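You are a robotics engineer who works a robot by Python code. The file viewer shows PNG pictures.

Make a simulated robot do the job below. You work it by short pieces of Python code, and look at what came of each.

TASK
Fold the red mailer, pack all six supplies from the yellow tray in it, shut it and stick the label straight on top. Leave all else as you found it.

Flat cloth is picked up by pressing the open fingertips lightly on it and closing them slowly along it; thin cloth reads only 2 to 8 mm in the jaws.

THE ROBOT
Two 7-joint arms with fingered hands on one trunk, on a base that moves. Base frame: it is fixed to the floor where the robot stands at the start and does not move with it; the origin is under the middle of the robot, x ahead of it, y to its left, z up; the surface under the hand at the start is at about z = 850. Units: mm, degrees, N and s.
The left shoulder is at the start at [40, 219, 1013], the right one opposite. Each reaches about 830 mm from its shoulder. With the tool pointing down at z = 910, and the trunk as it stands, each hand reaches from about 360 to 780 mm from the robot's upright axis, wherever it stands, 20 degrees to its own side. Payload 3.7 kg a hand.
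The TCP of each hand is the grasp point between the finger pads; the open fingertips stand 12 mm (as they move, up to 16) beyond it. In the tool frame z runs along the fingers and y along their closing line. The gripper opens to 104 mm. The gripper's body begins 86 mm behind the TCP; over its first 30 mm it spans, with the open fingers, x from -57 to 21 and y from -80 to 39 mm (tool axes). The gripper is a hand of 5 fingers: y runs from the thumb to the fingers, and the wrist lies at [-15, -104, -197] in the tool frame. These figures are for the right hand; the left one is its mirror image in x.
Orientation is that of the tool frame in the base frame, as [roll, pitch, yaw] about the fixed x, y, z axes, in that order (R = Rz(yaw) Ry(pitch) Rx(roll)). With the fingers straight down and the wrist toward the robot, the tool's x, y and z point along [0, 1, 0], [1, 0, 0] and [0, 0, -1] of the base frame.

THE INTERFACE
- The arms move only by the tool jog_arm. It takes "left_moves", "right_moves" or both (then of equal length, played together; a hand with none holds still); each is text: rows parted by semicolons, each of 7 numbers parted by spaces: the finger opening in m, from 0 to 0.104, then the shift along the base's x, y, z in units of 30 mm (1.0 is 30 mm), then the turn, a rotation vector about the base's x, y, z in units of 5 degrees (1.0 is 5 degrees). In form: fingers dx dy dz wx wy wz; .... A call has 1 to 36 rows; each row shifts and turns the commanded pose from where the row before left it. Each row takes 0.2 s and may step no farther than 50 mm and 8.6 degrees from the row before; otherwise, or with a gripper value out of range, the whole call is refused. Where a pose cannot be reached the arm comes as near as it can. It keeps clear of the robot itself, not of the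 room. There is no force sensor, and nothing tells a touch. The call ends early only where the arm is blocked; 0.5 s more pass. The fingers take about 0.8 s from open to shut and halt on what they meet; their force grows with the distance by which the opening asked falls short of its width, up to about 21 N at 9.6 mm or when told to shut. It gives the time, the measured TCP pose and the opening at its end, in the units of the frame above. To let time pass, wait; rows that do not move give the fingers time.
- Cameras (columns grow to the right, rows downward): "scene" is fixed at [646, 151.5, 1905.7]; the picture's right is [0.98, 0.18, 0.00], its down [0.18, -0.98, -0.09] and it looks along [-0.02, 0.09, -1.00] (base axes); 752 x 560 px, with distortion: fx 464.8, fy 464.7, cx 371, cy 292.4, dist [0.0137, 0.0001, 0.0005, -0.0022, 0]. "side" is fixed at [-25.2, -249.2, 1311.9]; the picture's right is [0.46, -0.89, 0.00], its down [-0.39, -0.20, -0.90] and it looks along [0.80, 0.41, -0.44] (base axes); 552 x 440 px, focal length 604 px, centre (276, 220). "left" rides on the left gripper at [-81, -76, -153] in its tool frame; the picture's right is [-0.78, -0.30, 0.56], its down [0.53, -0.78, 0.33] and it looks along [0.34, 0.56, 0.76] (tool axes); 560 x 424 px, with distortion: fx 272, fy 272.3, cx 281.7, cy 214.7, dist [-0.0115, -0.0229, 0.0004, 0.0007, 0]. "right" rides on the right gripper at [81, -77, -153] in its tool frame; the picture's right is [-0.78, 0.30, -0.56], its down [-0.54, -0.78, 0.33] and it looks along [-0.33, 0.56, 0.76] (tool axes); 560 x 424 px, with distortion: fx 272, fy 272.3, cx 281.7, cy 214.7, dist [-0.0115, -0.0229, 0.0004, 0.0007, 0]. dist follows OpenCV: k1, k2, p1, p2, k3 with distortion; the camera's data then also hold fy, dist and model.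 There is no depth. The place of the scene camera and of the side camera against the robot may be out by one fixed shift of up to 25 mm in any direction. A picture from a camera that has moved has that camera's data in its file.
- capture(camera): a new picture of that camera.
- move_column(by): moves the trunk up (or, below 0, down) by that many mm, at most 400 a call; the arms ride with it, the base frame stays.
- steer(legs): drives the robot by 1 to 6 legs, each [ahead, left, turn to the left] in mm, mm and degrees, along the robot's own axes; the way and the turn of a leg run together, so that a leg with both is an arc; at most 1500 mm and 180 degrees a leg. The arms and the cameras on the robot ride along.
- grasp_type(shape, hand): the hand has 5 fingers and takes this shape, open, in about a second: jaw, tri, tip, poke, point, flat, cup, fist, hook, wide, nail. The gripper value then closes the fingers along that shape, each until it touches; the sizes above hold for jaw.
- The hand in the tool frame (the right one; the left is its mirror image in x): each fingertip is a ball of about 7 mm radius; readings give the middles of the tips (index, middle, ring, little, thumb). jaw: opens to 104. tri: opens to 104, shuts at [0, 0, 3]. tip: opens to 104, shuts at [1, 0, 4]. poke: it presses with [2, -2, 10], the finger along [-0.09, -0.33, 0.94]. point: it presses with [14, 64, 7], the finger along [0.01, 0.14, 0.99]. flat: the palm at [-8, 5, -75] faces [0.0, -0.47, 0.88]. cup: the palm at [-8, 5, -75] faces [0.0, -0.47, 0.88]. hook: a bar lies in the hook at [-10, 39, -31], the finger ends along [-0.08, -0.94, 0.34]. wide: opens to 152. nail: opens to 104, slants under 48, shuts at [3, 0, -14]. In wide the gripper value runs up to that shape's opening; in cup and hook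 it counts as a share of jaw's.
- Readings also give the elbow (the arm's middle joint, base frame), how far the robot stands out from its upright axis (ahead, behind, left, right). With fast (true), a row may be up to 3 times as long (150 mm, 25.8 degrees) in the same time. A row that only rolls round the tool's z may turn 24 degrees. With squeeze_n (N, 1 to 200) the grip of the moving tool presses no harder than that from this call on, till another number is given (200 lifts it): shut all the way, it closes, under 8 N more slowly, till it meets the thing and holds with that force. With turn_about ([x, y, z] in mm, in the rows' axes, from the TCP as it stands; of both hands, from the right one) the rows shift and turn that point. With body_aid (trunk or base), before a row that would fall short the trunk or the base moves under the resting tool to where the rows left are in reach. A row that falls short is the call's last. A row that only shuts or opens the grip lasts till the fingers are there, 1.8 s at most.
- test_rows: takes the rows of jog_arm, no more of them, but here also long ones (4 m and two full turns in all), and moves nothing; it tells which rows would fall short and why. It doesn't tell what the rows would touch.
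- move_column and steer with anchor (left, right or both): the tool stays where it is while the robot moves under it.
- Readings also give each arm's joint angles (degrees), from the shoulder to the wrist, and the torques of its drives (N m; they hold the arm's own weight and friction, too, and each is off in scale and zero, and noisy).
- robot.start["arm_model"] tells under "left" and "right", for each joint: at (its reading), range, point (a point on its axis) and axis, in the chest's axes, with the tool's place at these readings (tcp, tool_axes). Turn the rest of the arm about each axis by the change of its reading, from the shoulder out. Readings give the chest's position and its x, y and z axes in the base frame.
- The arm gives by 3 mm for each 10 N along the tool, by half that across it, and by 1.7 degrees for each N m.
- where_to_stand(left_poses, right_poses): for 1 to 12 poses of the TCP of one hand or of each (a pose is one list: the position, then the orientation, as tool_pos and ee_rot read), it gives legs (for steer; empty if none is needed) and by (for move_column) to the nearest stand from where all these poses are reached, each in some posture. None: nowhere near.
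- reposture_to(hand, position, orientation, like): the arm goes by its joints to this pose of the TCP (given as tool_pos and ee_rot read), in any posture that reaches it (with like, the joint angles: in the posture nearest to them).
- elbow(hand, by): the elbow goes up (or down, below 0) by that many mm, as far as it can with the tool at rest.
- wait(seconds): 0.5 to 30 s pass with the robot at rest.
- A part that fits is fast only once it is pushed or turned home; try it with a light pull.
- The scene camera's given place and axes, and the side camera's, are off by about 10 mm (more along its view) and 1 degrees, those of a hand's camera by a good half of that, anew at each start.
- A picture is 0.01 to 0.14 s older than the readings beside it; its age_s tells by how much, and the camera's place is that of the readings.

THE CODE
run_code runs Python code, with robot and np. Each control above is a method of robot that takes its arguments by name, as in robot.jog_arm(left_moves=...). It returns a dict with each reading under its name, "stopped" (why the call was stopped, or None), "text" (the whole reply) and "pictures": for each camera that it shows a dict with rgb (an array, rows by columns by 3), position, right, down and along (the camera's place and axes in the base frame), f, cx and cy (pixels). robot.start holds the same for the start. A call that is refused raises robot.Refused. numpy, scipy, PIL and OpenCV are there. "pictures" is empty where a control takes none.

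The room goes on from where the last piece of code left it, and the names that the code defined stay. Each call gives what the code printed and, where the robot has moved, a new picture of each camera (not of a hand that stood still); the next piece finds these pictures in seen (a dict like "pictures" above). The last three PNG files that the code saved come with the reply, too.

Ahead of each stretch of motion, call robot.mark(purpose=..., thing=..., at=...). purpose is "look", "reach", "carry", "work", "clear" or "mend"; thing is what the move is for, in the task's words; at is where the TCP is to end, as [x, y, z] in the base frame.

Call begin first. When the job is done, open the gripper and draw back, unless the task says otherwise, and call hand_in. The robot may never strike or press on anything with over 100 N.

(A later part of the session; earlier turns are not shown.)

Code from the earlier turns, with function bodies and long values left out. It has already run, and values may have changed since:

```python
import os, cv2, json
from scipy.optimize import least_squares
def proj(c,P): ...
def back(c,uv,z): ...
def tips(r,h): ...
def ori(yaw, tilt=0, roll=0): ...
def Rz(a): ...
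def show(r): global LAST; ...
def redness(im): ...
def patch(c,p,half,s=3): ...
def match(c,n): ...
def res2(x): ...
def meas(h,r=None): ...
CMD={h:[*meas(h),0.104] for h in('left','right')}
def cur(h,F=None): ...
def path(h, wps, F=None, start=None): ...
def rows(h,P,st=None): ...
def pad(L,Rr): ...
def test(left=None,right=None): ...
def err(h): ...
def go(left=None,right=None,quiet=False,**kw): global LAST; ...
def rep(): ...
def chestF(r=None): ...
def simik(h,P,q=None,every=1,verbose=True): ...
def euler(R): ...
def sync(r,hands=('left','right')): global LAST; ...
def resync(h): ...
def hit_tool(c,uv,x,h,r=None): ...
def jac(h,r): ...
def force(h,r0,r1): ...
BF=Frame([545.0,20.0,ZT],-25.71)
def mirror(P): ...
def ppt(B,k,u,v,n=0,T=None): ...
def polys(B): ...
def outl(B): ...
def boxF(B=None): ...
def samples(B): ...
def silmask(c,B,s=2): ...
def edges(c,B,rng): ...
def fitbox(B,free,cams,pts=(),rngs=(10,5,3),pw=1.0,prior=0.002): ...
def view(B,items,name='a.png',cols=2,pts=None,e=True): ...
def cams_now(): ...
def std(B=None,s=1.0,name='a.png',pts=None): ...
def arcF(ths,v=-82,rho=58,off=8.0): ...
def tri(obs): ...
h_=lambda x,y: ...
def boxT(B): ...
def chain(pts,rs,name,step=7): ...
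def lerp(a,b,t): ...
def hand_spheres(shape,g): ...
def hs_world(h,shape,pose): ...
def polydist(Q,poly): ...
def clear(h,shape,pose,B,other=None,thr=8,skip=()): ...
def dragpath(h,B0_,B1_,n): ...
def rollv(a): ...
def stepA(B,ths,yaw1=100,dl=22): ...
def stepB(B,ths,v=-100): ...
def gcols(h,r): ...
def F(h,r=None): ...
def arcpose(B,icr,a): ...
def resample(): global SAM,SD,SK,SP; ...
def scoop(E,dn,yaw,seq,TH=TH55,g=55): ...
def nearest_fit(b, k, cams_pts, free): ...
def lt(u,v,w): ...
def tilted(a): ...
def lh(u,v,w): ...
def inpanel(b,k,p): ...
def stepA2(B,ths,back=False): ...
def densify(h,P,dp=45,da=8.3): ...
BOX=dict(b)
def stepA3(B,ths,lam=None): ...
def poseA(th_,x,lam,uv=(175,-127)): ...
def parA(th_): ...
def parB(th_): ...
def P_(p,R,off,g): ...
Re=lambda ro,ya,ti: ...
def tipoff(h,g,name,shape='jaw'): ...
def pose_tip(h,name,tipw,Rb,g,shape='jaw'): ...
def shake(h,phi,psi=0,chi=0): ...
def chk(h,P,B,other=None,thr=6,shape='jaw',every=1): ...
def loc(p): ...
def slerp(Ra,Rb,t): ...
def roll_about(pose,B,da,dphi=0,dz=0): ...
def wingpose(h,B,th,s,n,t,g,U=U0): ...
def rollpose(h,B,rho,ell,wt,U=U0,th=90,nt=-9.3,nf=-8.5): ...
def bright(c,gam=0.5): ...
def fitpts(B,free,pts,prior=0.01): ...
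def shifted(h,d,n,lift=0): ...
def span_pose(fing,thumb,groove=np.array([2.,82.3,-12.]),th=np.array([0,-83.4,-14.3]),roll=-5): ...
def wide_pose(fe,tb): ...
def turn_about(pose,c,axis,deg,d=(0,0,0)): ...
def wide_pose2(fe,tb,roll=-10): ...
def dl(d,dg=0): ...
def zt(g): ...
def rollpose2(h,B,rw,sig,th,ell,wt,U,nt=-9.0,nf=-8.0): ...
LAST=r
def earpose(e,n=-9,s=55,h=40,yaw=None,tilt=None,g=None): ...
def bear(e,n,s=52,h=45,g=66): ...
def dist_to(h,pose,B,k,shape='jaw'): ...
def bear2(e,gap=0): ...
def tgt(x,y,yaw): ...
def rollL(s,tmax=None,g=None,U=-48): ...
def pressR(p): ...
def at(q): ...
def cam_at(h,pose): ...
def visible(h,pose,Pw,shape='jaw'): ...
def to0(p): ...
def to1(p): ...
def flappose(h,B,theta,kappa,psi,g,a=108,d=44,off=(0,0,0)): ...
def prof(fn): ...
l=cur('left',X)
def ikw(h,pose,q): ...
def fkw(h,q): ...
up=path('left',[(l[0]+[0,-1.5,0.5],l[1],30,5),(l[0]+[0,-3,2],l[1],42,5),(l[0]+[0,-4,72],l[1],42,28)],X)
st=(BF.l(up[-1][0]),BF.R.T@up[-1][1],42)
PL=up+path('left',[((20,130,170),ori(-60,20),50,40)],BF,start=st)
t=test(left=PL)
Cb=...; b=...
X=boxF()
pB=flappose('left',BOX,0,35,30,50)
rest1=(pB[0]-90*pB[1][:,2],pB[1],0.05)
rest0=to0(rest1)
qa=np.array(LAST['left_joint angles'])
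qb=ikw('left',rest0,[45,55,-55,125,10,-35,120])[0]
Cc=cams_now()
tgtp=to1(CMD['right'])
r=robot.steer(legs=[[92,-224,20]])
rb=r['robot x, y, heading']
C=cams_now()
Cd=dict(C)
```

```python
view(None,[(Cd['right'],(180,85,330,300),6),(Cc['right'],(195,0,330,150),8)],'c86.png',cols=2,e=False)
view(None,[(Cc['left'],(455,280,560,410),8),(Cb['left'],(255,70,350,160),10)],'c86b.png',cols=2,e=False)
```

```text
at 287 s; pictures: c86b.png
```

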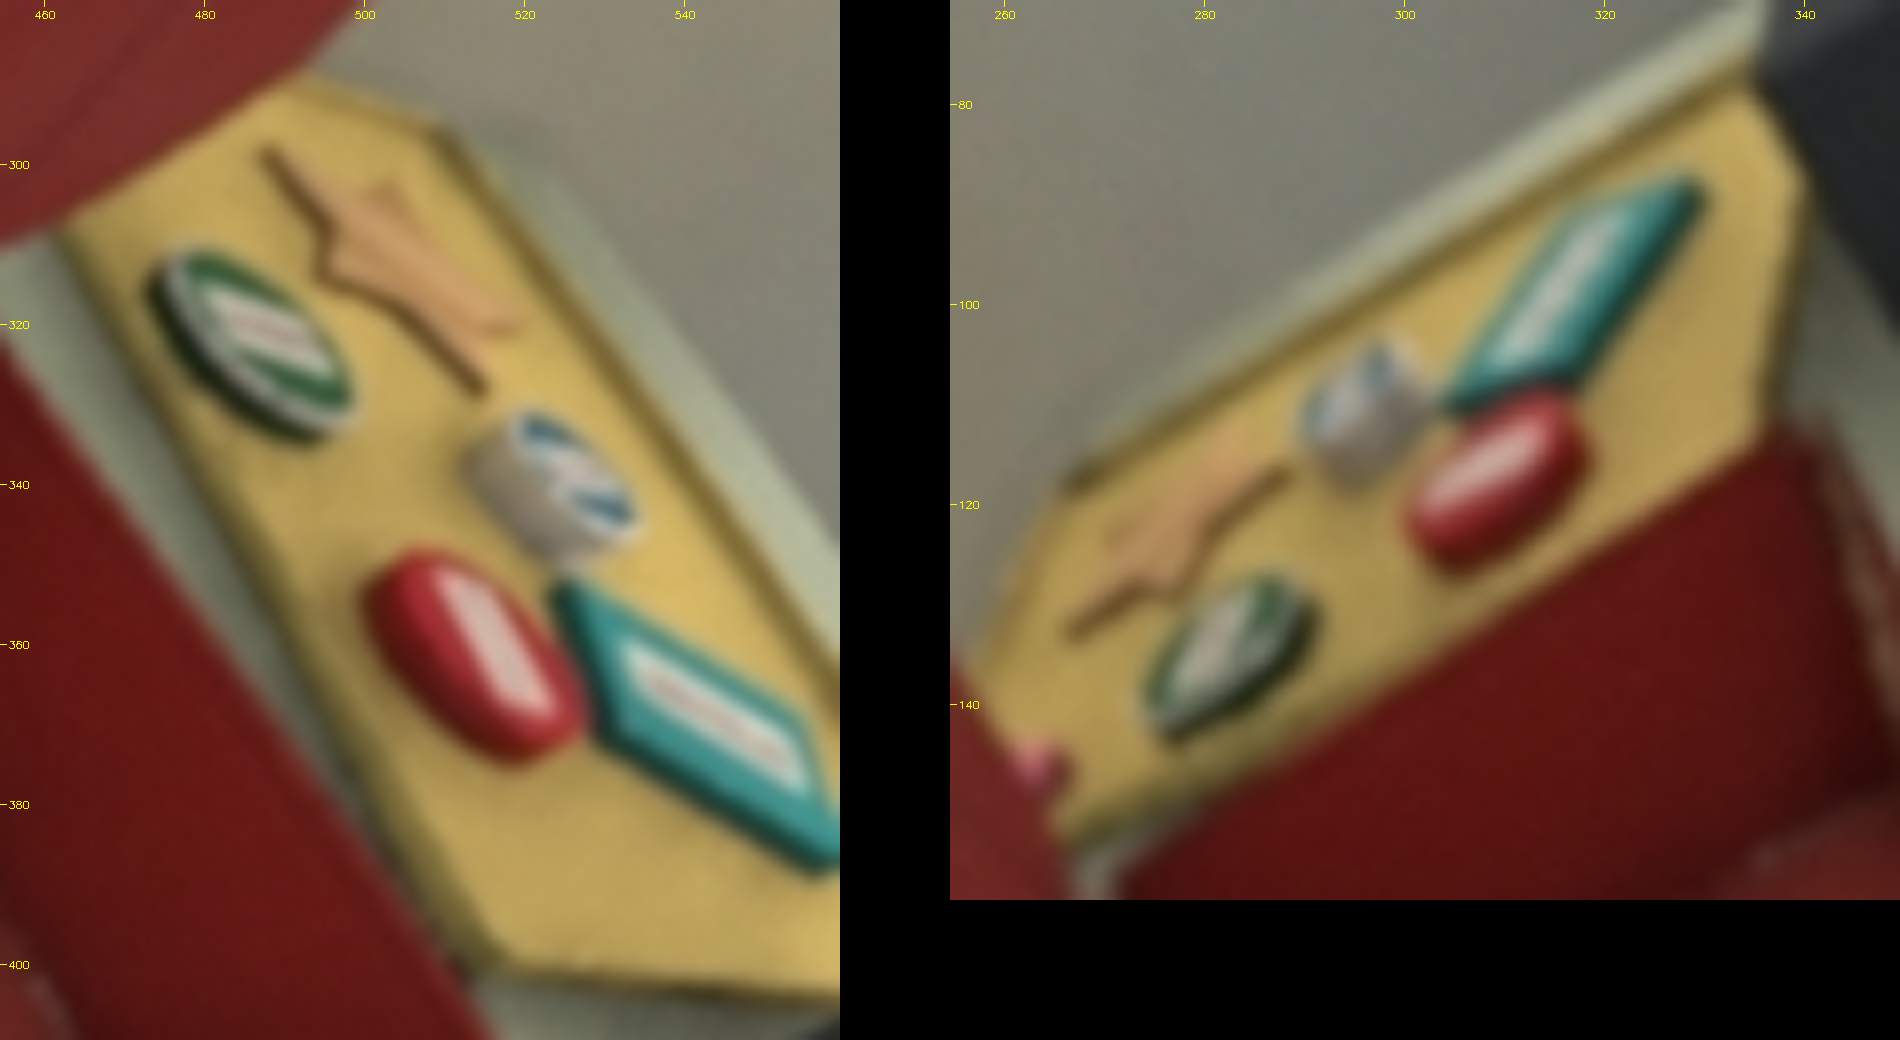

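View /workdir/runs/start0/c86.png

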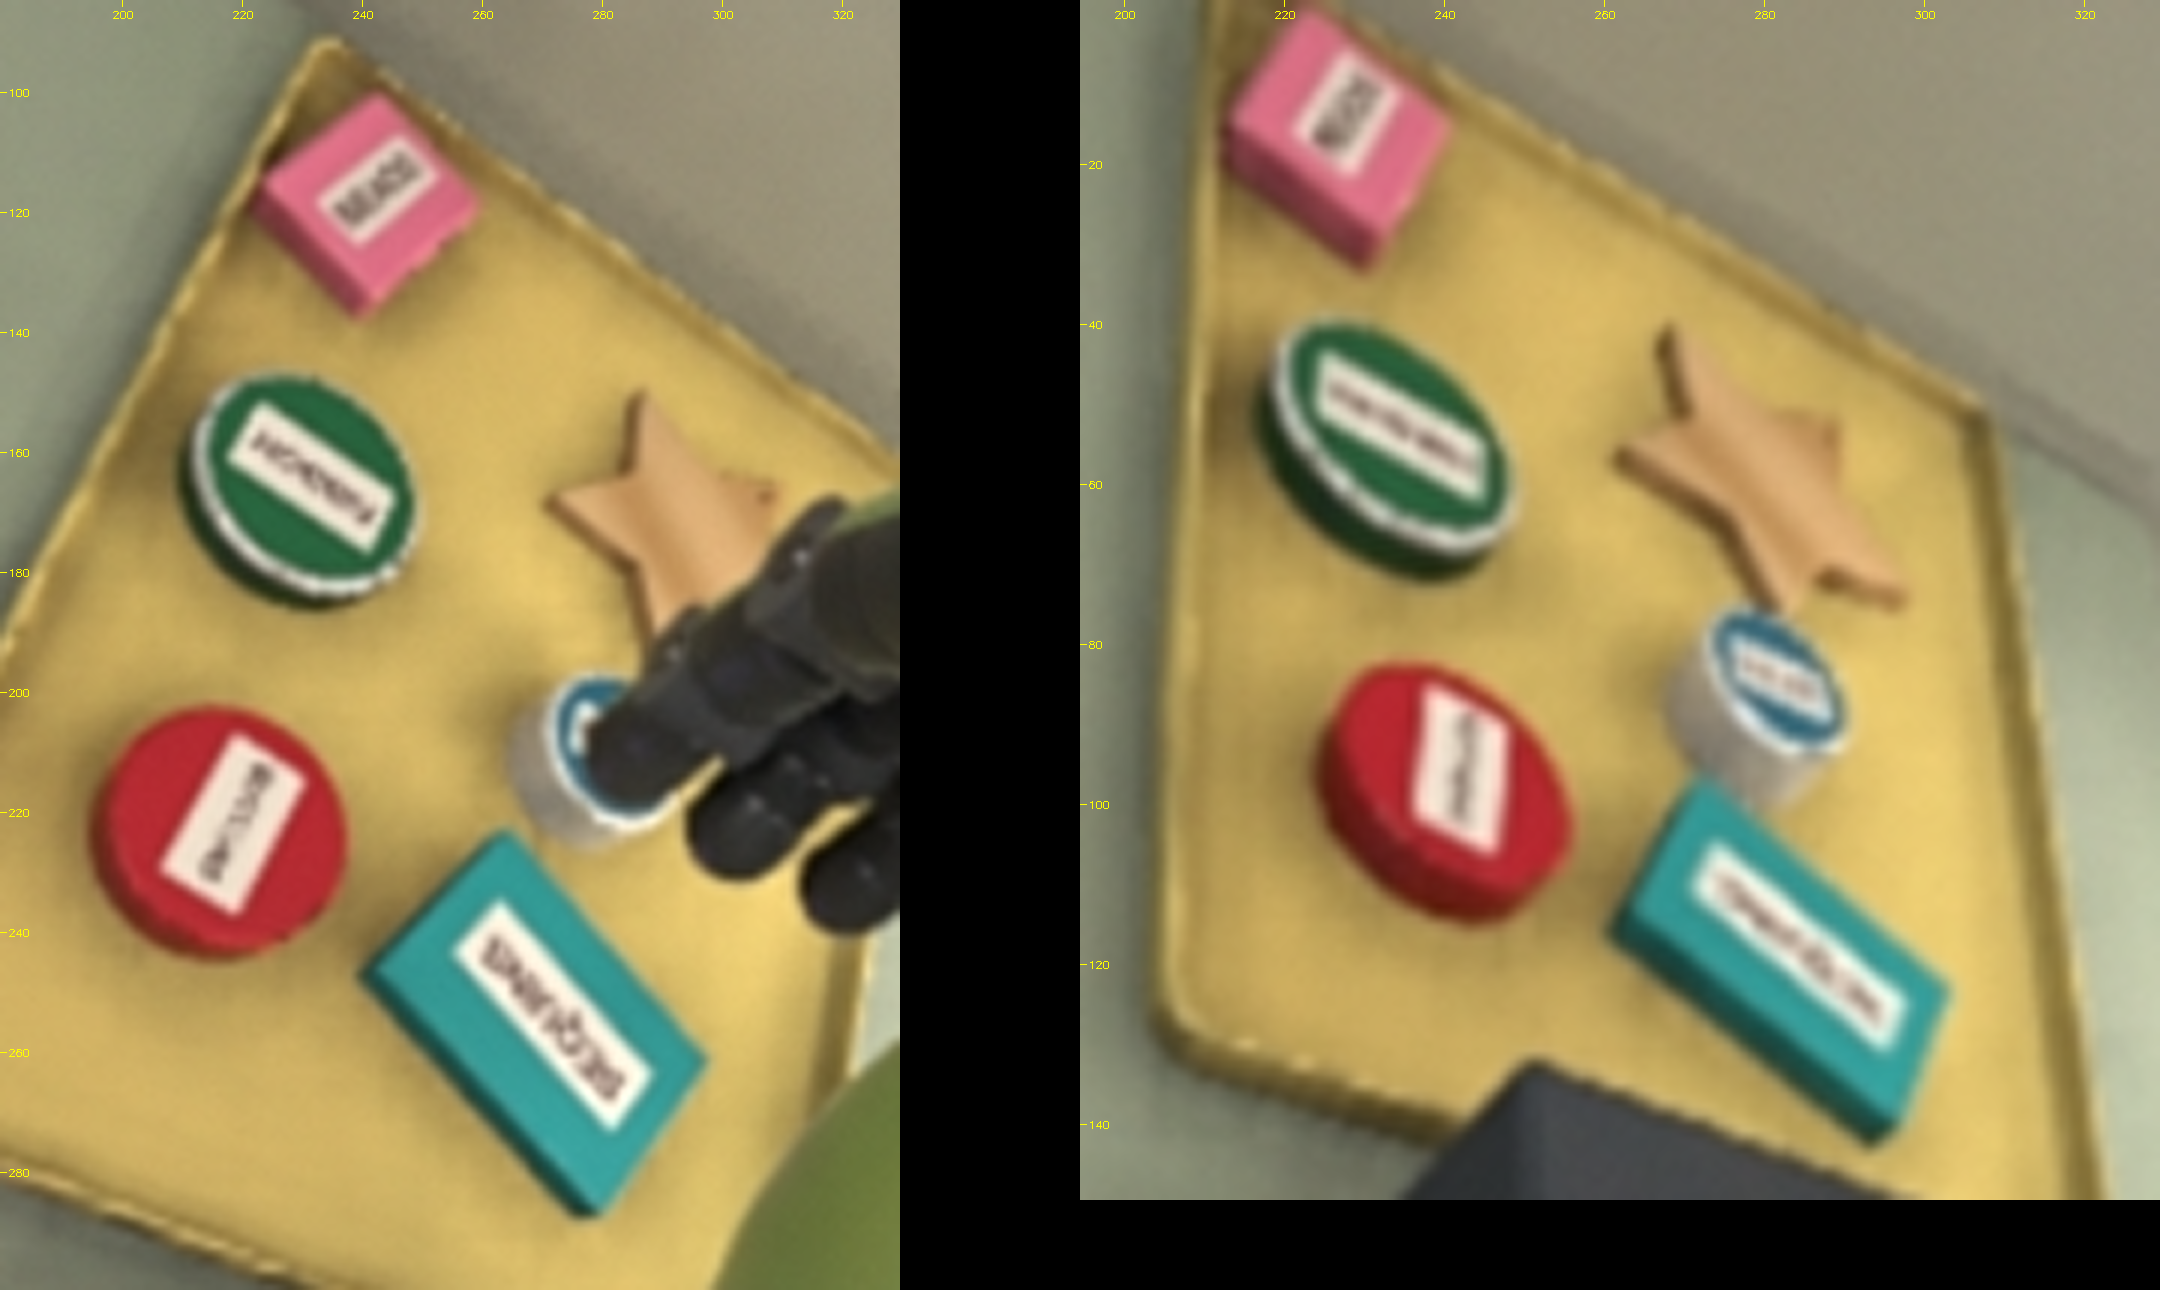

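```python
A_=lambda x,y:(Cd['right'],np.array([180+(x+.5)/6-.5,85+(y+.5)/6-.5]))
B_=lambda x,y:(Cc['right'],np.array([195+(x-1080+.5)/8-.5,(y+.5)/8-.5]))
L3=lambda x,y:(Cc['left'],np.array([455+(x+.5)/8-.5,280+(y+.5)/8-.5]))
def T3(nm,*obs):
    p,e=tri(obs); print(nm,BF.l(p).round(1),e); return BF.l(p)
red=np.array([T3('red',A_(*a),B_(*b)) for a,b in zip([(238,733),(305,780),(238,915),(160,868)],[(1425,683),(1508,718),(1498,858),(1412,818)])]); print(red.mean(0))
grn=np.array([T3('grn',A_(*a),B_(*b)) for a,b in zip([(260,402),(396,495),(372,553),(226,462)],[(1325,350),(1485,443),(1485,502),(1312,402)])]); print(grn.mean(0))
pnk=np.array([T3('pink',A_(*a),B_(*b)) for a,b in zip([(378,92),(480,205),(368,292),(262,182)],[(1310,5),(1452,122),(1378,228),(1232,115)])]); print(pnk.mean(0))
pl_=np.array([T3('pinkl',A_(*a),B_(*b)) for a,b in zip([(402,135),(437,172),(358,246),(318,203)],[(1348,50),(1400,92),(1350,178),(1293,133)])]); print(pl_.mean(0))
tea=np.array([T3('teal',A_(*a),B_(*b)) for a,b in zip([(503,828),(708,1060),(600,1212),(370,965)],[(1703,773),(1952,990),(1897,1122),(1625,905)])]); print(tea.mean(0))
tl_=np.array([T3('teall',A_(*a),B_(*b)) for a,b in zip([(500,900),(652,1075),(612,1132),(452,950)],[(1712,840),(1908,1003),(1890,1052),(1690,885)])]); print(tl_.mean(0))
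T3('star1',A_(645,388),B_(1673,322),L3(265,145));T3('star2',A_(551,495),B_(1622,445),L3(327,253));T3('star3',A_(778,487),B_(1838,415),L3(395,180))
T3('star4',B_(1908,595),L3(522,325));T3('star5',B_(1792,612),L3(492,383))
T3('jar',B_(1776,680),L3(578,470),A_(615,748))
T3('redc',A_(235,824),B_(1461,769),L3(495,640));T3('grnc',A_(313,478),B_(1402,424),L3(270,335));T3('tealc',A_(554,1014),B_(1800,945),L3(718,715))
T3('tray far-left',A_(328,40),(Cd['right'],np.array([234.2,91.2]))) if False else None
for z in (10,14,18): print(z,BF.l(back(Cd['right'],[(234,91),(146,263),(283,319),(325,243),(330,163)],850+z)).round().tolist(),BF.l(back(Cc['right'],[(308,51),(205,127),(322,150)],850+z)).round().tolist())
```

```text
red [ 280.7 -352.1   16.5] [0.1, 0.1]
red [ 277.1 -368.1   21.6] [0.0, 0.0]
red [ 245.2 -370.2   17.2] [0.5, 0.4]
red [ 245.6 -352.2   16.1] [0.4, 0.4]
[ 262.14 -360.63   17.86]
grn [ 353.9 -320.5   18.9] [0.4, 0.3]
grn [ 357.  -358.    17.2] [0.5, 0.4]
grn [ 338.4 -359.3   17.9] [0.4, 0.4]
grn [ 333.5 -320.1   20.9] [0.5, 0.5]
[ 345.68 -339.48   18.73]
pink [ 459.7 -303.8   19.7] [0.5, 0.5]
pink [ 452.  -340.4   19.1] [0.4, 0.3]
pink [ 403.8 -328.1   17. ] [0.3, 0.3]
pink [ 411.3 -293.5   16.6] [0.3, 0.3]
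[ 431.73 -316.45   18.11]
pinkl [ 454.2 -314.4   18.6] [0.3, 0.3]
pinkl [ 451.1 -327.1   19.1] [0.6, 0.6]
pinkl [ 414.  -320.2   17.2] [0.3, 0.3]
pinkl [ 417.6 -306.7   16.7] [0.2, 0.2]
[ 434.21 -317.08   17.9 ]
teal [ 297.1 -415.9   16.8] [0.8, 0.7]
teal [ 278.  -488.3   12.4] [0.6, 0.4]
teal [ 231.1 -471.8   13.5] [0.2, 0.1]
teal [ 252.2 -400.5   14.6] [0.4, 0.3]
[ 264.61 -444.14   14.32]
teall [ 283.  -421.9   13.8] [0.1, 0.0]
teall [ 266.1 -474.4   13.5] [0.6, 0.5]
teall [ 248.2 -468.4   14.7] [0.6, 0.5]
teall [ 264.7 -415.3   16. ] [0.1, 0.1]
[ 265.49 -445.     14.5 ]
star1 [ 445.8 -405.4   12.1] [0.3, 0.5, 0.3]
star2 [ 392.1 -393.4   14.5] [1.1, 1.9, 2.0]
star3 [ 445.7 -452.6   16.5] [0.6, 0.7, 0.9]
star4 [ 402.9 -478.6   12.5] [0.9, 0.6]
star5 [ 369.  -442.2   13.5] [0.5, 0.4]
jar [ 326.3 -429.3   27.1] [1.1, 0.8, 0.3]
redc [ 259.7 -359.7   21.4] [0.2, 0.9, 0.6]
grnc [ 343.5 -338.6   20.9] [0.2, 0.4, 0.2]
tealc [ 262.1 -442.    19.7] [0.6, 1.0, 0.6]
10 [[475.0, -285.0, 10.0], [182.0, -316.0, 10.0], [197.0, -493.0, 10.0], [334.0, -528.0, 10.0], [494.0, -495.0, 10.0]] [[498.0, -508.0, 10.0], [181.0, -314.0, 10.0], [240.0, -535.0, 10.0]]
14 [[470.0, -285.0, 14.0], [181.0, -315.0, 14.0], [196.0, -491.0, 14.0], [331.0, -525.0, 14.0], [489.0, -492.0, 14.0]] [[491.0, -505.0, 14.0], [177.0, -313.0, 14.0], [235.0, -531.0, 14.0]]
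18 [[465.0, -285.0, 18.0], [180.0, -315.0, 18.0], [195.0, -488.0, 18.0], [328.0, -522.0, 18.0], [484.0, -490.0, 18.0]] [[483.0, -501.0, 18.0], [174.0, -312.0, 18.0], [231.0, -527.0, 18.0]]
at 287 s; pictures: none, as the robot has not moved
```

```python
robot.mark(purpose='reach',thing='red buttons tin',at=[float(v) for v in BF.w([261,-360,14])])
r=robot.grasp_type(shape='tri',hand='right'); LAST=r; print(r['stopped'],r['right_grip_width'],r['right_fingertips']); CMD['right'][2]=0.104
C=cams_now(); Ce=dict(C)
view(None,[(C['right'],(130,70,430,400),3.2)],'c87.png',cols=1,e=False)
```

```text
None 96.5 [[8.2, 58.0, 2.8], [-8.2, 58.5, 4.2], [-25.5, -7.6, -53.3], [-35.9, -9.9, -58.5], [0.0, -59.0, 1.2]]
at 288 s; pictures: scene, right, side, c87.png
```

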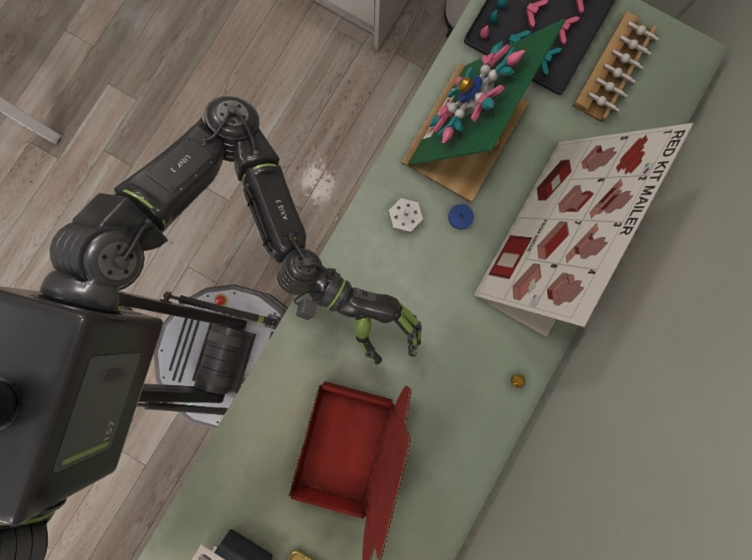

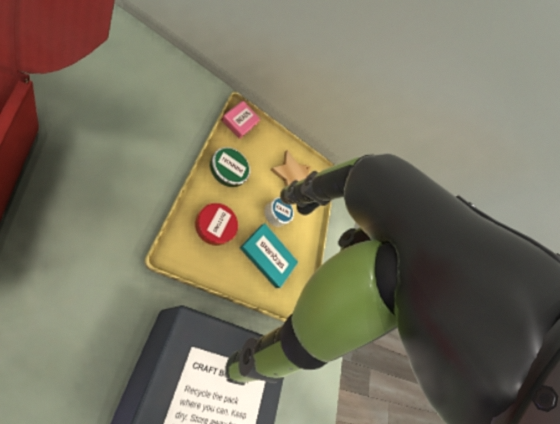

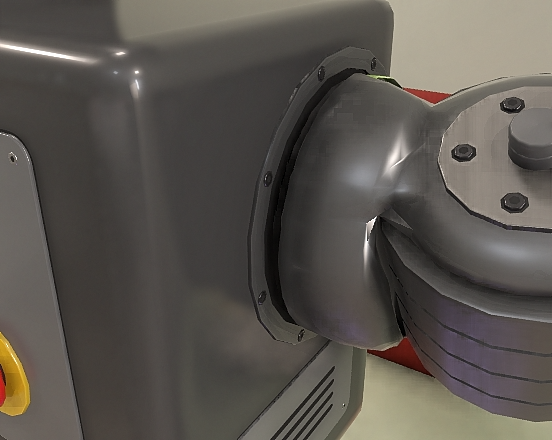

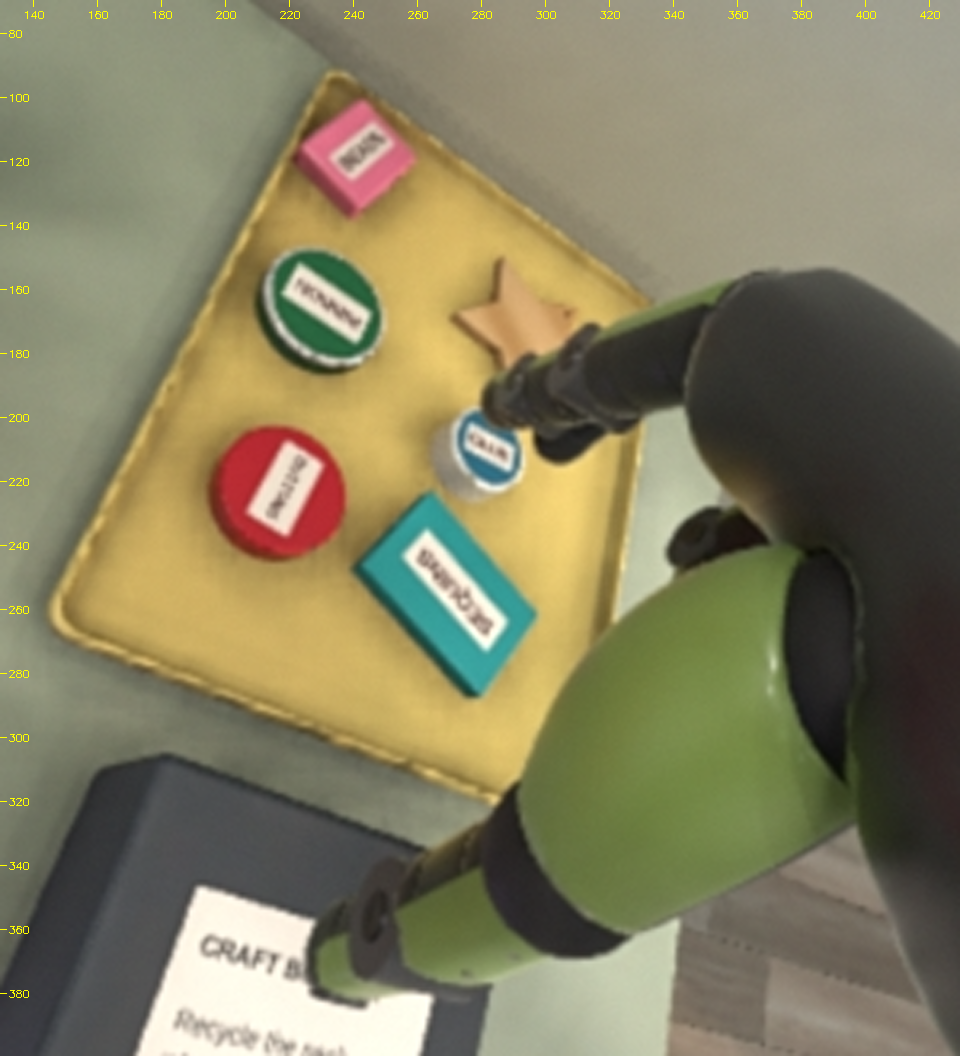

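```python
_hs0=hand_spheres
def hand_spheres(shape,g):
    if shape not in('tri','tip'): return _hs0(shape,g)
    Sp,nm=_hs0('jaw',g); Sn,nn=_hs0('nail',g)
    keep=('ring','lit') if shape=='tri' else ('mid','ring','lit')
    a=[(s.copy(),n) for s,n in zip(Sp,nm) if not n.startswith(keep)]+[(s,n) for s,n in zip(Sn,nn) if n.startswith(keep)]
    for s,n in a:
        if n in('ixtip','ix2'): s[0]=8.2 if shape=='tri' else 2
        if shape=='tri' and n in('midtip','mid2'): s[0]=-8.5
    return np.array([s for s,_ in a]),[n for _,n in a]
PR=path('right',[((245,-362,95),ori(18,0),76,42),((261,-360,52),ori(25,0),72,30)],BF)
chk('right',PR,BOX,thr=15,shape='tri')
t=test(right=PR)
if 'every row' in t:
    r=go(right=PR,squeeze_n=10)
    C=cams_now(); Cf=dict(C)
    view(None,[(C['right'],None,2.6)],'c88.png',cols=1,e=False)
```

```text
5 rows: every row is in reach
right fingertips at the last pose, as now bent (base frame): [[682.0, -410.0, 900.0], [683.0, -426.0, 899.0], [617.0, -443.0, 957.0], [616.0, -455.0, 964.0], [566.0, -417.0, 901.0]]
t 291.9
left tcp [ 95.1 155.1 222.7] err [-1.1 -0.2 -0.5] [ 0.  0. -0.] g 49.0 q [ 30.  65. -41. 129.   8. -42. 125.]
right tcp [ 260.3 -361.8   53.1] err [-0.7 -1.8  1.1] [-0.2 -0.2 -0.2] g 71.0 q [  99.   70. -125.  106.   52.  -36.   54.]
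at 292 s; pictures: scene, right, side, c88.png
```

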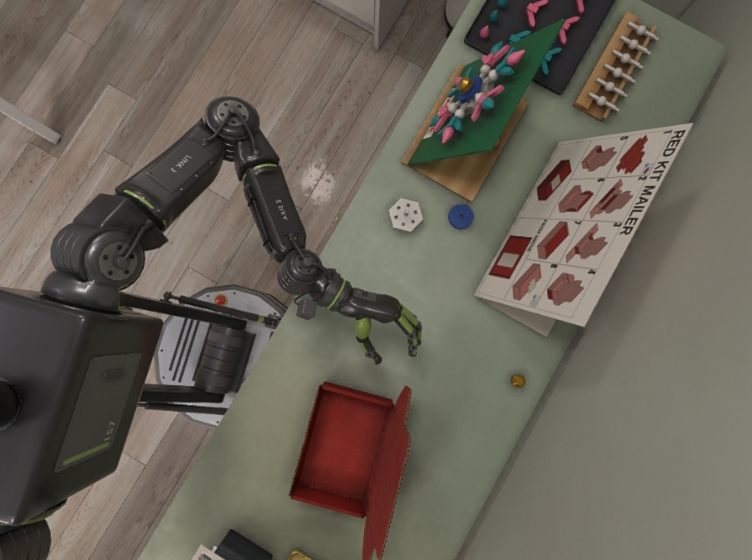

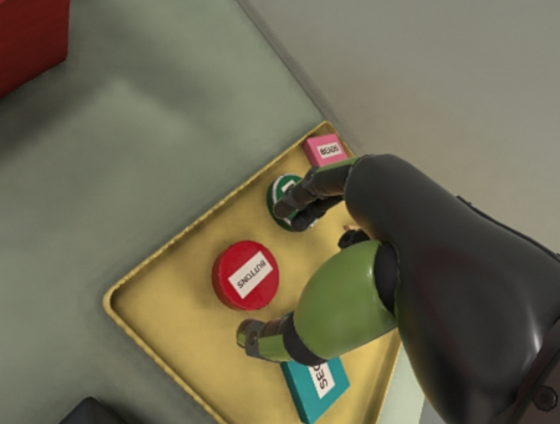

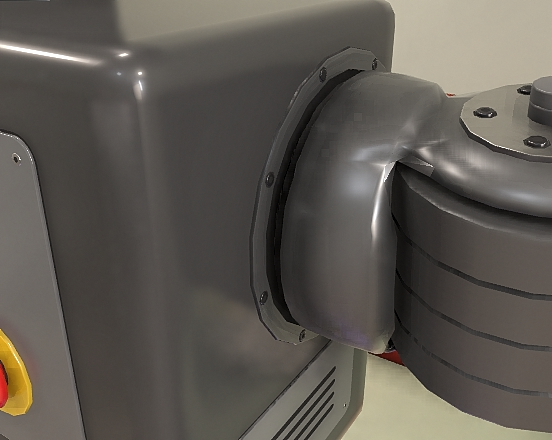

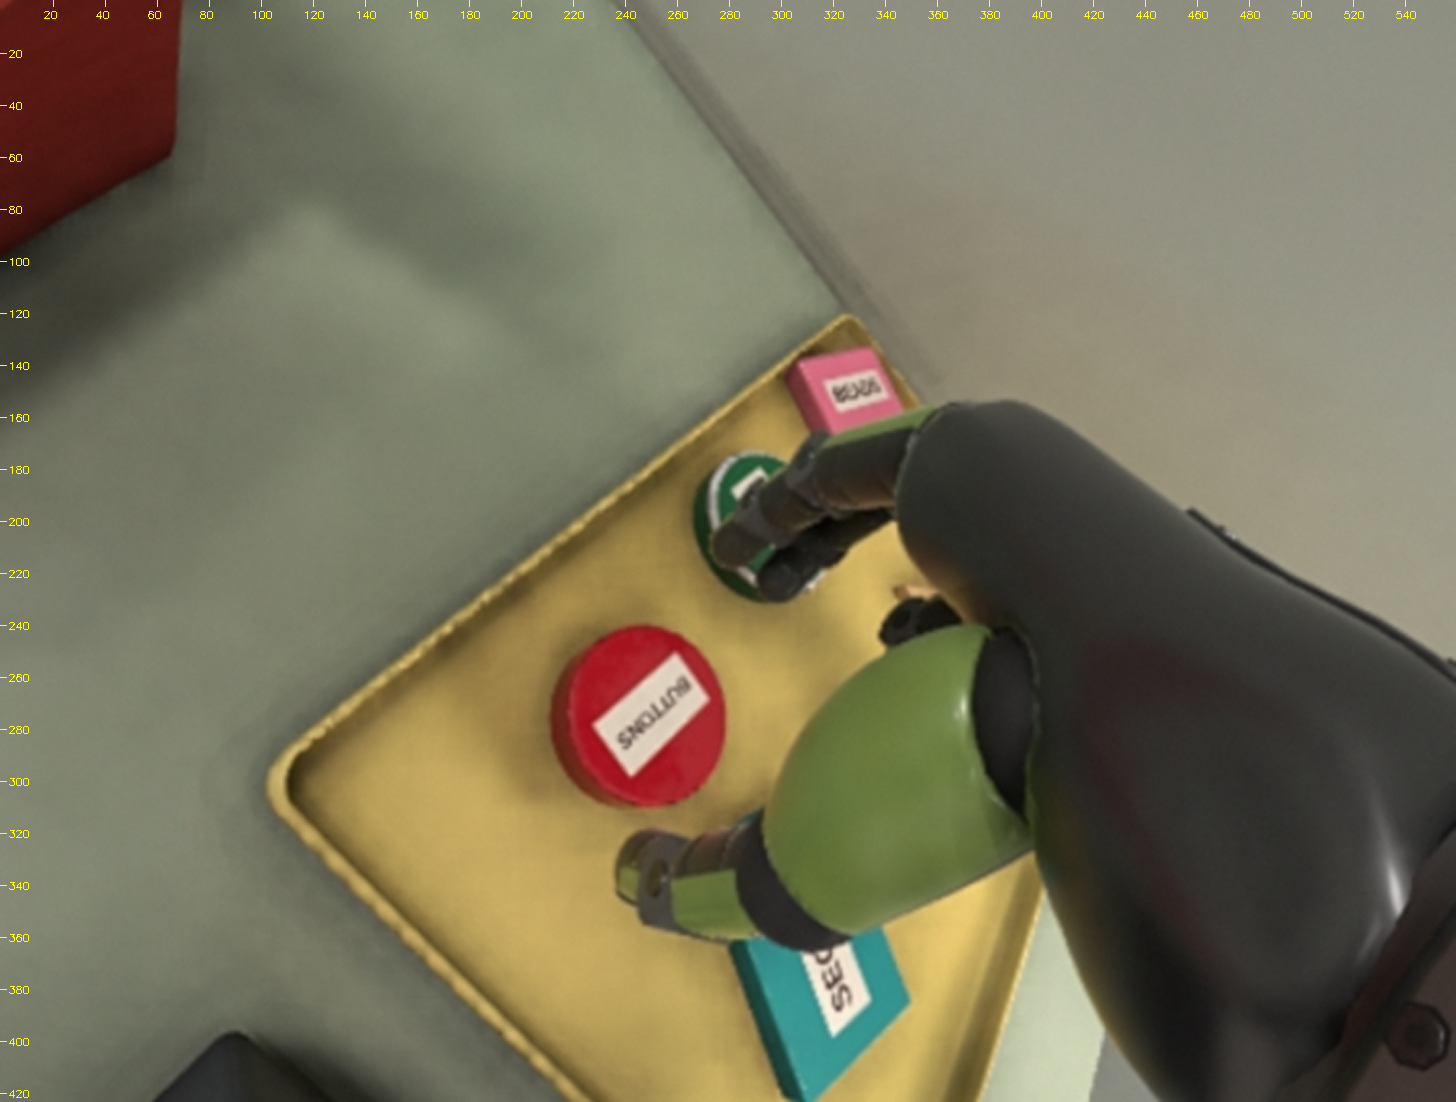

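```python
F_=lambda x,y:(Cf['right'],np.array([(x+.5)/2.6-.5,(y+.5)/2.6-.5]))
red=np.array([T3('red',A_(*a),B_(*b),F_(*c)) for a,b,c in zip([(238,733),(305,780),(238,915),(160,868)],[(1425,683),(1508,718),(1498,858),(1412,818)],[(677,652),(711,699),(630,778),(592,727)])]); print(red.mean(0))
T3('pink FL',A_(378,92),B_(1310,5),F_(868,347)); T3('pink NL',A_(262,182),B_(1232,115),F_(800,360))
T3('teal FR',A_(708,1060),B_(1952,990),F_(910,1000))
T3('tray FL',A_(328,38),F_(848,315))
def sil_fit(cams,x0,mask_fn,shape_pts,name,roi=14):
    # fit a convex prism's silhouette to a colour mask's outline
    from scipy.spatial import ConvexHull
    obs=[]
    for c in cams:
        q=proj(c,shape_pts(x0)); ctr=q.mean(0); hull=q[ConvexHull(q).vertices]
        im=cv2.resize(c['rgb'],None,fx=4,fy=4,interpolation=cv2.INTER_CUBIC).astype(float); m=mask_fn(im).astype(np.uint8)
        reg=np.zeros_like(m); cv2.fillConvexPoly(reg,((hull+.5)*4).astype(np.int32),1); reg=cv2.dilate(reg,np.ones((roi*2+1,roi*2+1),np.uint8))
        cs,_=cv2.findContours(m*reg,cv2.RETR_EXTERNAL,cv2.CHAIN_APPROX_NONE); k=max(cs,key=cv2.contourArea)[::4,0]
        obs.append((c,(k+.5)/4-.5))
    def f(x):
        o=[]
        for c,k in obs:
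            q=proj(c,shape_pts(x)); H=ConvexHull(q).equations; o.append((k@H[:,:2].T+H[:,2]).max(1))
        return np.concatenate(o)
    s=least_squares(f,x0,loss='cauchy',f_scale=0.6); print(name,s.x.round(1),np.median(np.abs(s.fun)).round(2)); return s.x
ang=np.linspace(0,2*np.pi,48,endpoint=False)
def cyl(x): return BF.w(np.array([[x[0]+x[2]*np.cos(a),x[1]+x[2]*np.sin(a),z] for z in x[3:5] for a in ang]))
RED=sil_fit([Cc['right'],Ce['right'],Cf['right']],[261,-360,26.5,3,19],lambda im:(im[...,0]>1.55*im[...,1]),cyl,'red')
GRN=sil_fit([Cc['right'],Ce['right'],Cd['right']],[344,-339,28,3,20],lambda im:~((im[...,0]>0.98*im[...,1])&(im[...,2]<0.68*im[...,0])&(im[...,0]>105)),cyl,'green')
def prism(x):
    Rr=Rz(x[2]); return BF.w(np.array([Rr@[a*x[3]/2,b_*x[4]/2,0]+[x[0],x[1],z] for z in x[5:7] for a in(-1,1) for b_ in(-1,1)]))
TEA=sil_fit([Cc['right'],Ce['right'],Cd['right']],[264,-443,-18,48,75,3,15],lambda im:(im[...,1]>1.12*im[...,0]),prism,'teal')
PNK=sil_fit([Cc['right'],Ce['right'],Cd['right']],[431,-316,-13,49,37,3,18],lambda im:(im[...,2]>0.92*im[...,1])&(im[...,0]>1.15*im[...,1]),prism,'pink')
```

```text
red [ 282.1 -352.9   15.3] [0.6, 0.4, 1.4]
red [ 278.5 -369.2   20.5] [0.8, 0.3, 1.8]
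red [ 245.8 -370.7   16.6] [0.8, 0.3, 0.9]
red [ 246.4 -353.    15.2] [1.0, 0.0, 1.5]
[ 263.22 -361.44   16.89]
pink FL [ 462.4 -304.3   17.5] [0.8, 0.4, 0.6]
pink NL [ 413.5 -294.    15.7] [0.8, 0.3, 1.3]
teal FR [ 278.1 -488.5   12.9] [0.8, 0.4, 1.3]
tray FL [ 478.8 -285.4    7.5] [0.1, 0.2]
Traceback (most recent call last):
  File "code184", line 25, in <module>
    RED=sil_fit([Cc['right'],Ce['right'],Cf['right']],[261,-360,26.5,3,19],lambda im:(im[...,0]>1.55*im[...,1]),cyl,'red')
  File "code184", line 22, in sil_fit
    s=least_squares(f,x0,loss='cauchy',f_scale=0.6); print(name,s.x.round(1),np.median(np.abs(s.fun)).round(2)); return s.x
  File "code184", line 20, in f
    q=proj(c,shape_pts(x)); H=ConvexHull(q).equations; o.append((k@H[:,:2].T+H[:,2]).max(1))
                              ~~~~~~~~~~^^^
ValueError: Points cannot contain NaN
at 292 s; pictures: none, as the robot has not moved
```

```python
im=Ce['right']['rgb']
for nm,(x,y) in dict(red=(203,222),redside=(200,236),yellow=(180,240),yshadow=(194,228),green=(236,154),gside=(214,175),teal=(250,243),tside=(255,265),pink=(232,116),pside=(230,127),star=(292,168)).items(): print(nm,im[y,x])
def sil_fit(cams,x0,mask_fn,shape_pts,name,roi=14,dx=9):
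    from scipy.spatial import ConvexHull
    obs=[]; x0=np.array(x0,float)
    for c in cams:
        q=proj(c,shape_pts(x0)); hull=q[ConvexHull(q).vertices]
        im=cv2.resize(c['rgb'],None,fx=4,fy=4,interpolation=cv2.INTER_CUBIC).astype(float); m=mask_fn(im).astype(np.uint8)
        reg=np.zeros_like(m); cv2.fillConvexPoly(reg,((hull+.5)*4).astype(np.int32),1); reg=cv2.dilate(reg,np.ones((roi*2+1,roi*2+1),np.uint8))
        cs,_=cv2.findContours(m*reg,cv2.RETR_EXTERNAL,cv2.CHAIN_APPROX_NONE); k=max(cs,key=cv2.contourArea)[::4,0]
        obs.append((c,(k+.5)/4-.5))
    def f(x):
        o=[]
        for c,k in obs:
            q=proj(c,shape_pts(x)); H=ConvexHull(q).equations; o.append((k@H[:,:2].T+H[:,2]).max(1))
        return np.concatenate(o)
    s=least_squares(f,x0,loss='cauchy',f_scale=0.6,bounds=(x0-dx,x0+dx)); print(name,s.x.round(1),np.median(np.abs(s.fun)).round(2)); return s.x
RED=sil_fit([Cc['right'],Ce['right'],Cf['right']],[262,-360,26.5,3,18],lambda im:(im[...,0]>1.8*im[...,1]),cyl,'red')
GRN=sil_fit([Cc['right'],Ce['right'],Cd['right']],[344,-339,28,3,20],lambda im:~((im[...,0]>1.02*im[...,1])&(im[...,2]<0.62*im[...,0])&(im[...,0]>95)),cyl,'green')
def prism(x):
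    Rr=Rz(x[2]); return BF.w(np.array([Rr@[a*x[3]/2,b_*x[4]/2,0]+[x[0],x[1],z] for z in x[5:7] for a in(-1,1) for b_ in(-1,1)]))
TEA=sil_fit([Cc['right'],Ce['right'],Cd['right']],[264,-443,-18,48,75,3,15],lambda im:(im[...,1]>1.15*im[...,0]),prism,'teal')
PNK=sil_fit([Cc['right'],Ce['right'],Cd['right']],[433,-316,-13,49,37,3,18],lambda im:(im[...,2]>0.8*im[...,1])&(im[...,0]>1.12*im[...,1]),prism,'pink')
```

```text
red [185  44  51]
redside [112  54  33]
yellow [207 176  99]
yshadow [154 120  70]
green [39 98 60]
gside [53 60 30]
teal [ 51 151 145]
tside [86 95 66]
pink [218 111 132]
pside [125  61  61]
star [219 174 117]
red [ 264.7 -362.4   26.1    2.8   13.7] 0.3
green [ 351.6 -339.8   28.5    2.1   13. ] 0.51
teal [ 267.6 -445.9  -18.2   48.4   74.6    2.    12.8] 0.32
pink [ 438.5 -317.   -11.7   46.8   39.2    2.1   17.2] 0.3
at 292 s; pictures: none, as the robot has not moved
```

```python
sync(LAST,('right',))
O=ori(25,1)
PR=path('right',[((263.5,-361.5,28),O,70,26),((263.5,-361.5,13.8),O,68,8)],BF)
robot.mark(purpose='reach',thing='red buttons tin',at=[float(v) for v in PR[-1][0]])
r=go(right=PR); print(BF.l(tips(LAST,'right'))[[0,1,4]].round(1),F('right'))
p,R,g=CMD['right']
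r=go(right=[(p,R,0.0)],squeeze_n=10); print(BF.l(tips(LAST,'right'))[[0,1,4]].round(1),F('right'))
robot.mark(purpose='carry',thing='red buttons tin',at=[float(v) for v in X.w([10,-66,15])])
PR=path('right',[((263.5,-361.5,24),O,0,10),((258,-355,62),O,0,38)],BF)
r=go(right=PR); print(LAST['right_fingertips'])
C=cams_now(); Cg=dict(C)
view(None,[(C['right'],(120,90,430,424),3.2)],'c89.png',cols=1,e=False)
```

```text
t 293.0
left tcp [ 94.4 155.5 222.7] err [-1.9  0.2 -0.5] [ 0.  0. -0.] g 49.0 q [ 30.  65. -41. 129.   8. -42. 125.]
right tcp [ 263.3 -358.1   16.3] err [-0.2  3.4  2.5] [0.4 0.4 0.2] g 68.3 q [  92.   68. -123.  102.   46.  -31.   60.]
[[ 297.1 -332.    13. ]
 [ 304.3 -348.5   12.3]
 [ 227.4 -376.7   12.6]] [  9.3   4.8 -14.5]
t 293.9
left tcp [ 94.5 155.4 222.7] err [-1.8  0.  -0.5] [ 0.  0. -0.] g 49.0 q [ 30.  65. -41. 129.   8. -42. 125.]
right tcp [ 263.  -357.9   14.6] err [-0.5  3.6  0.8] [0.2 0.6 0.2] g 53.0 q [  92.   67. -124.  102.   46.  -31.   59.]
[[ 285.8 -338.1   11. ]
 [ 293.  -354.3   10.7]
 [ 227.3 -376.4   10.8]] [ 11.5   5.5 -15.7]
t 295.3
left tcp [ 95.1 155.2 222.5] err [-1.2 -0.1 -0.7] [ 0.  0. -0.] g 49.0 q [ 30.  65. -41. 129.   8. -42. 125.]
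right tcp [ 259.9 -353.1   61.8] err [ 1.9  1.9 -0.2] [0.3 0.4 0. ] g 40.9 q [  98.   70. -122.  108.   52.  -38.   54.]
[[8.8, 20.8, 4.1], [-9.2, 21.7, 3.4], [-24.8, -7.2, -61.6], [-35.5, -7.0, -66.9], [-0.6, -37.6, 3.1]]
at 295 s; pictures: scene, right, side, c89.png
```

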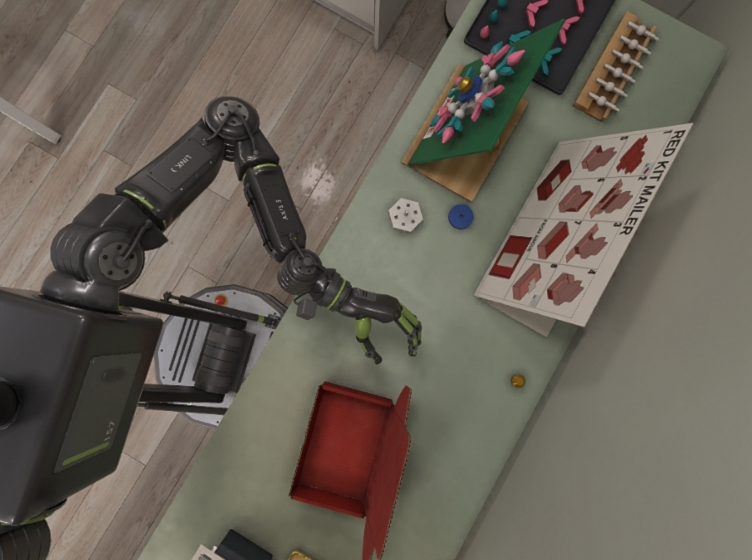

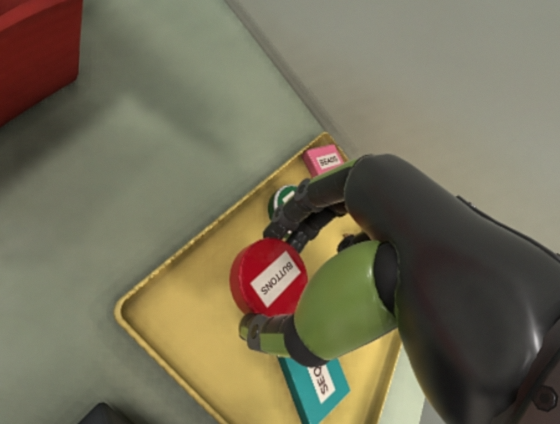

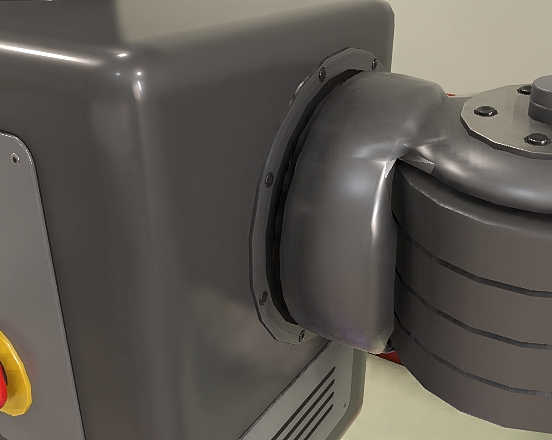

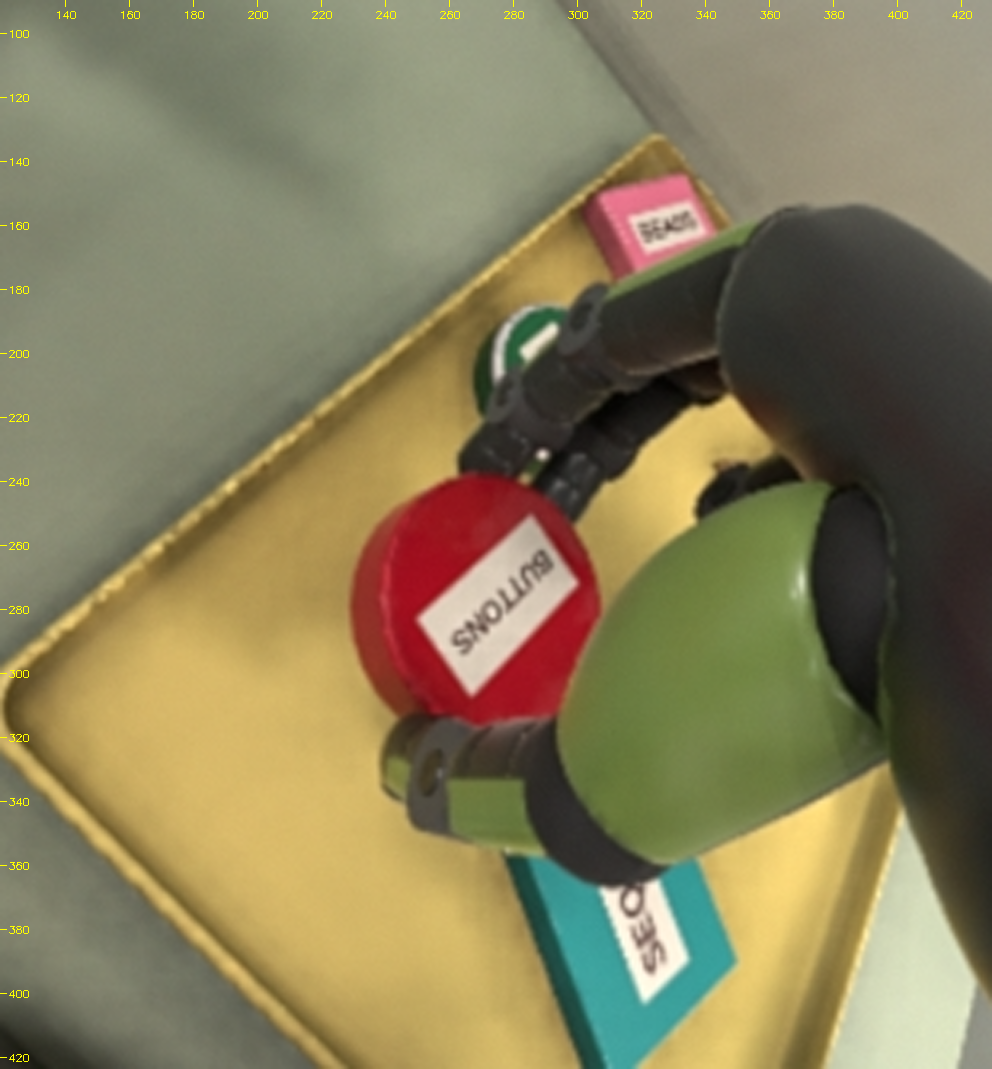

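```python
def place_path(h,target,yaw,cen,w,via_u=-8,hi=104,g=0,tilt=0):
    O=ori(yaw,tilt); tcp=np.array([*target,0.])-O@np.array([*cen,0.]); tcp[2]=w
    p0,R0b,_=cur(h,X)
    return path(h,[((via_u+0.3*(p0[0]-via_u),p0[1]*0.72-40,hi-4),slerp(R0b,O,0.35),g,42),((via_u,-140,hi+4),slerp(R0b,O,0.7),g,45),((tcp[0]-3,tcp[1]-3,hi-2) if tcp[1]<-30 else (tcp[0]-3,tcp[1]-20,hi-8),O,g,45),((tcp[0],tcp[1],w+22),O,g,36),(tcp+[0,0,6],O,g,16),(tcp,O,g,6)],X),tcp,O
PR,tcp,O=place_path('right',(8,-64),35,(0,-7.7),15.5)
print(tcp,len(PR))
chk('right',[(p,R,0.05) for p,R,g in PR],BOX,thr=10,shape='tri')
t=test(right=PR)
```

```text
[ 14.31 -59.58  15.5 ] 11
  right 8 [ 14. -60.  38.] {'bw': (7, 'mid1'), 'lid': (7, 'mid1')}
  right 9 [ 14. -60.  22.] {'base': (8, 'midtip'), 'bw': (6, 'mid1')}
  right 10 [ 14. -60.  16.] {'base': (2, 'midtip'), 'bw': (6, 'mid1'), 'iR': (9, 'littip'), 'table': (5, 'midtip')}
11 rows: every row is in reach
right fingertips at the last pose, as now bent (base frame): [[661.0, -143.0, 861.0], [671.0, -158.0, 861.0], [654.0, -187.0, 926.0], [660.0, -197.0, 932.0], [615.0, -181.0, 862.0]]
at 295 s; pictures: scene, side
```

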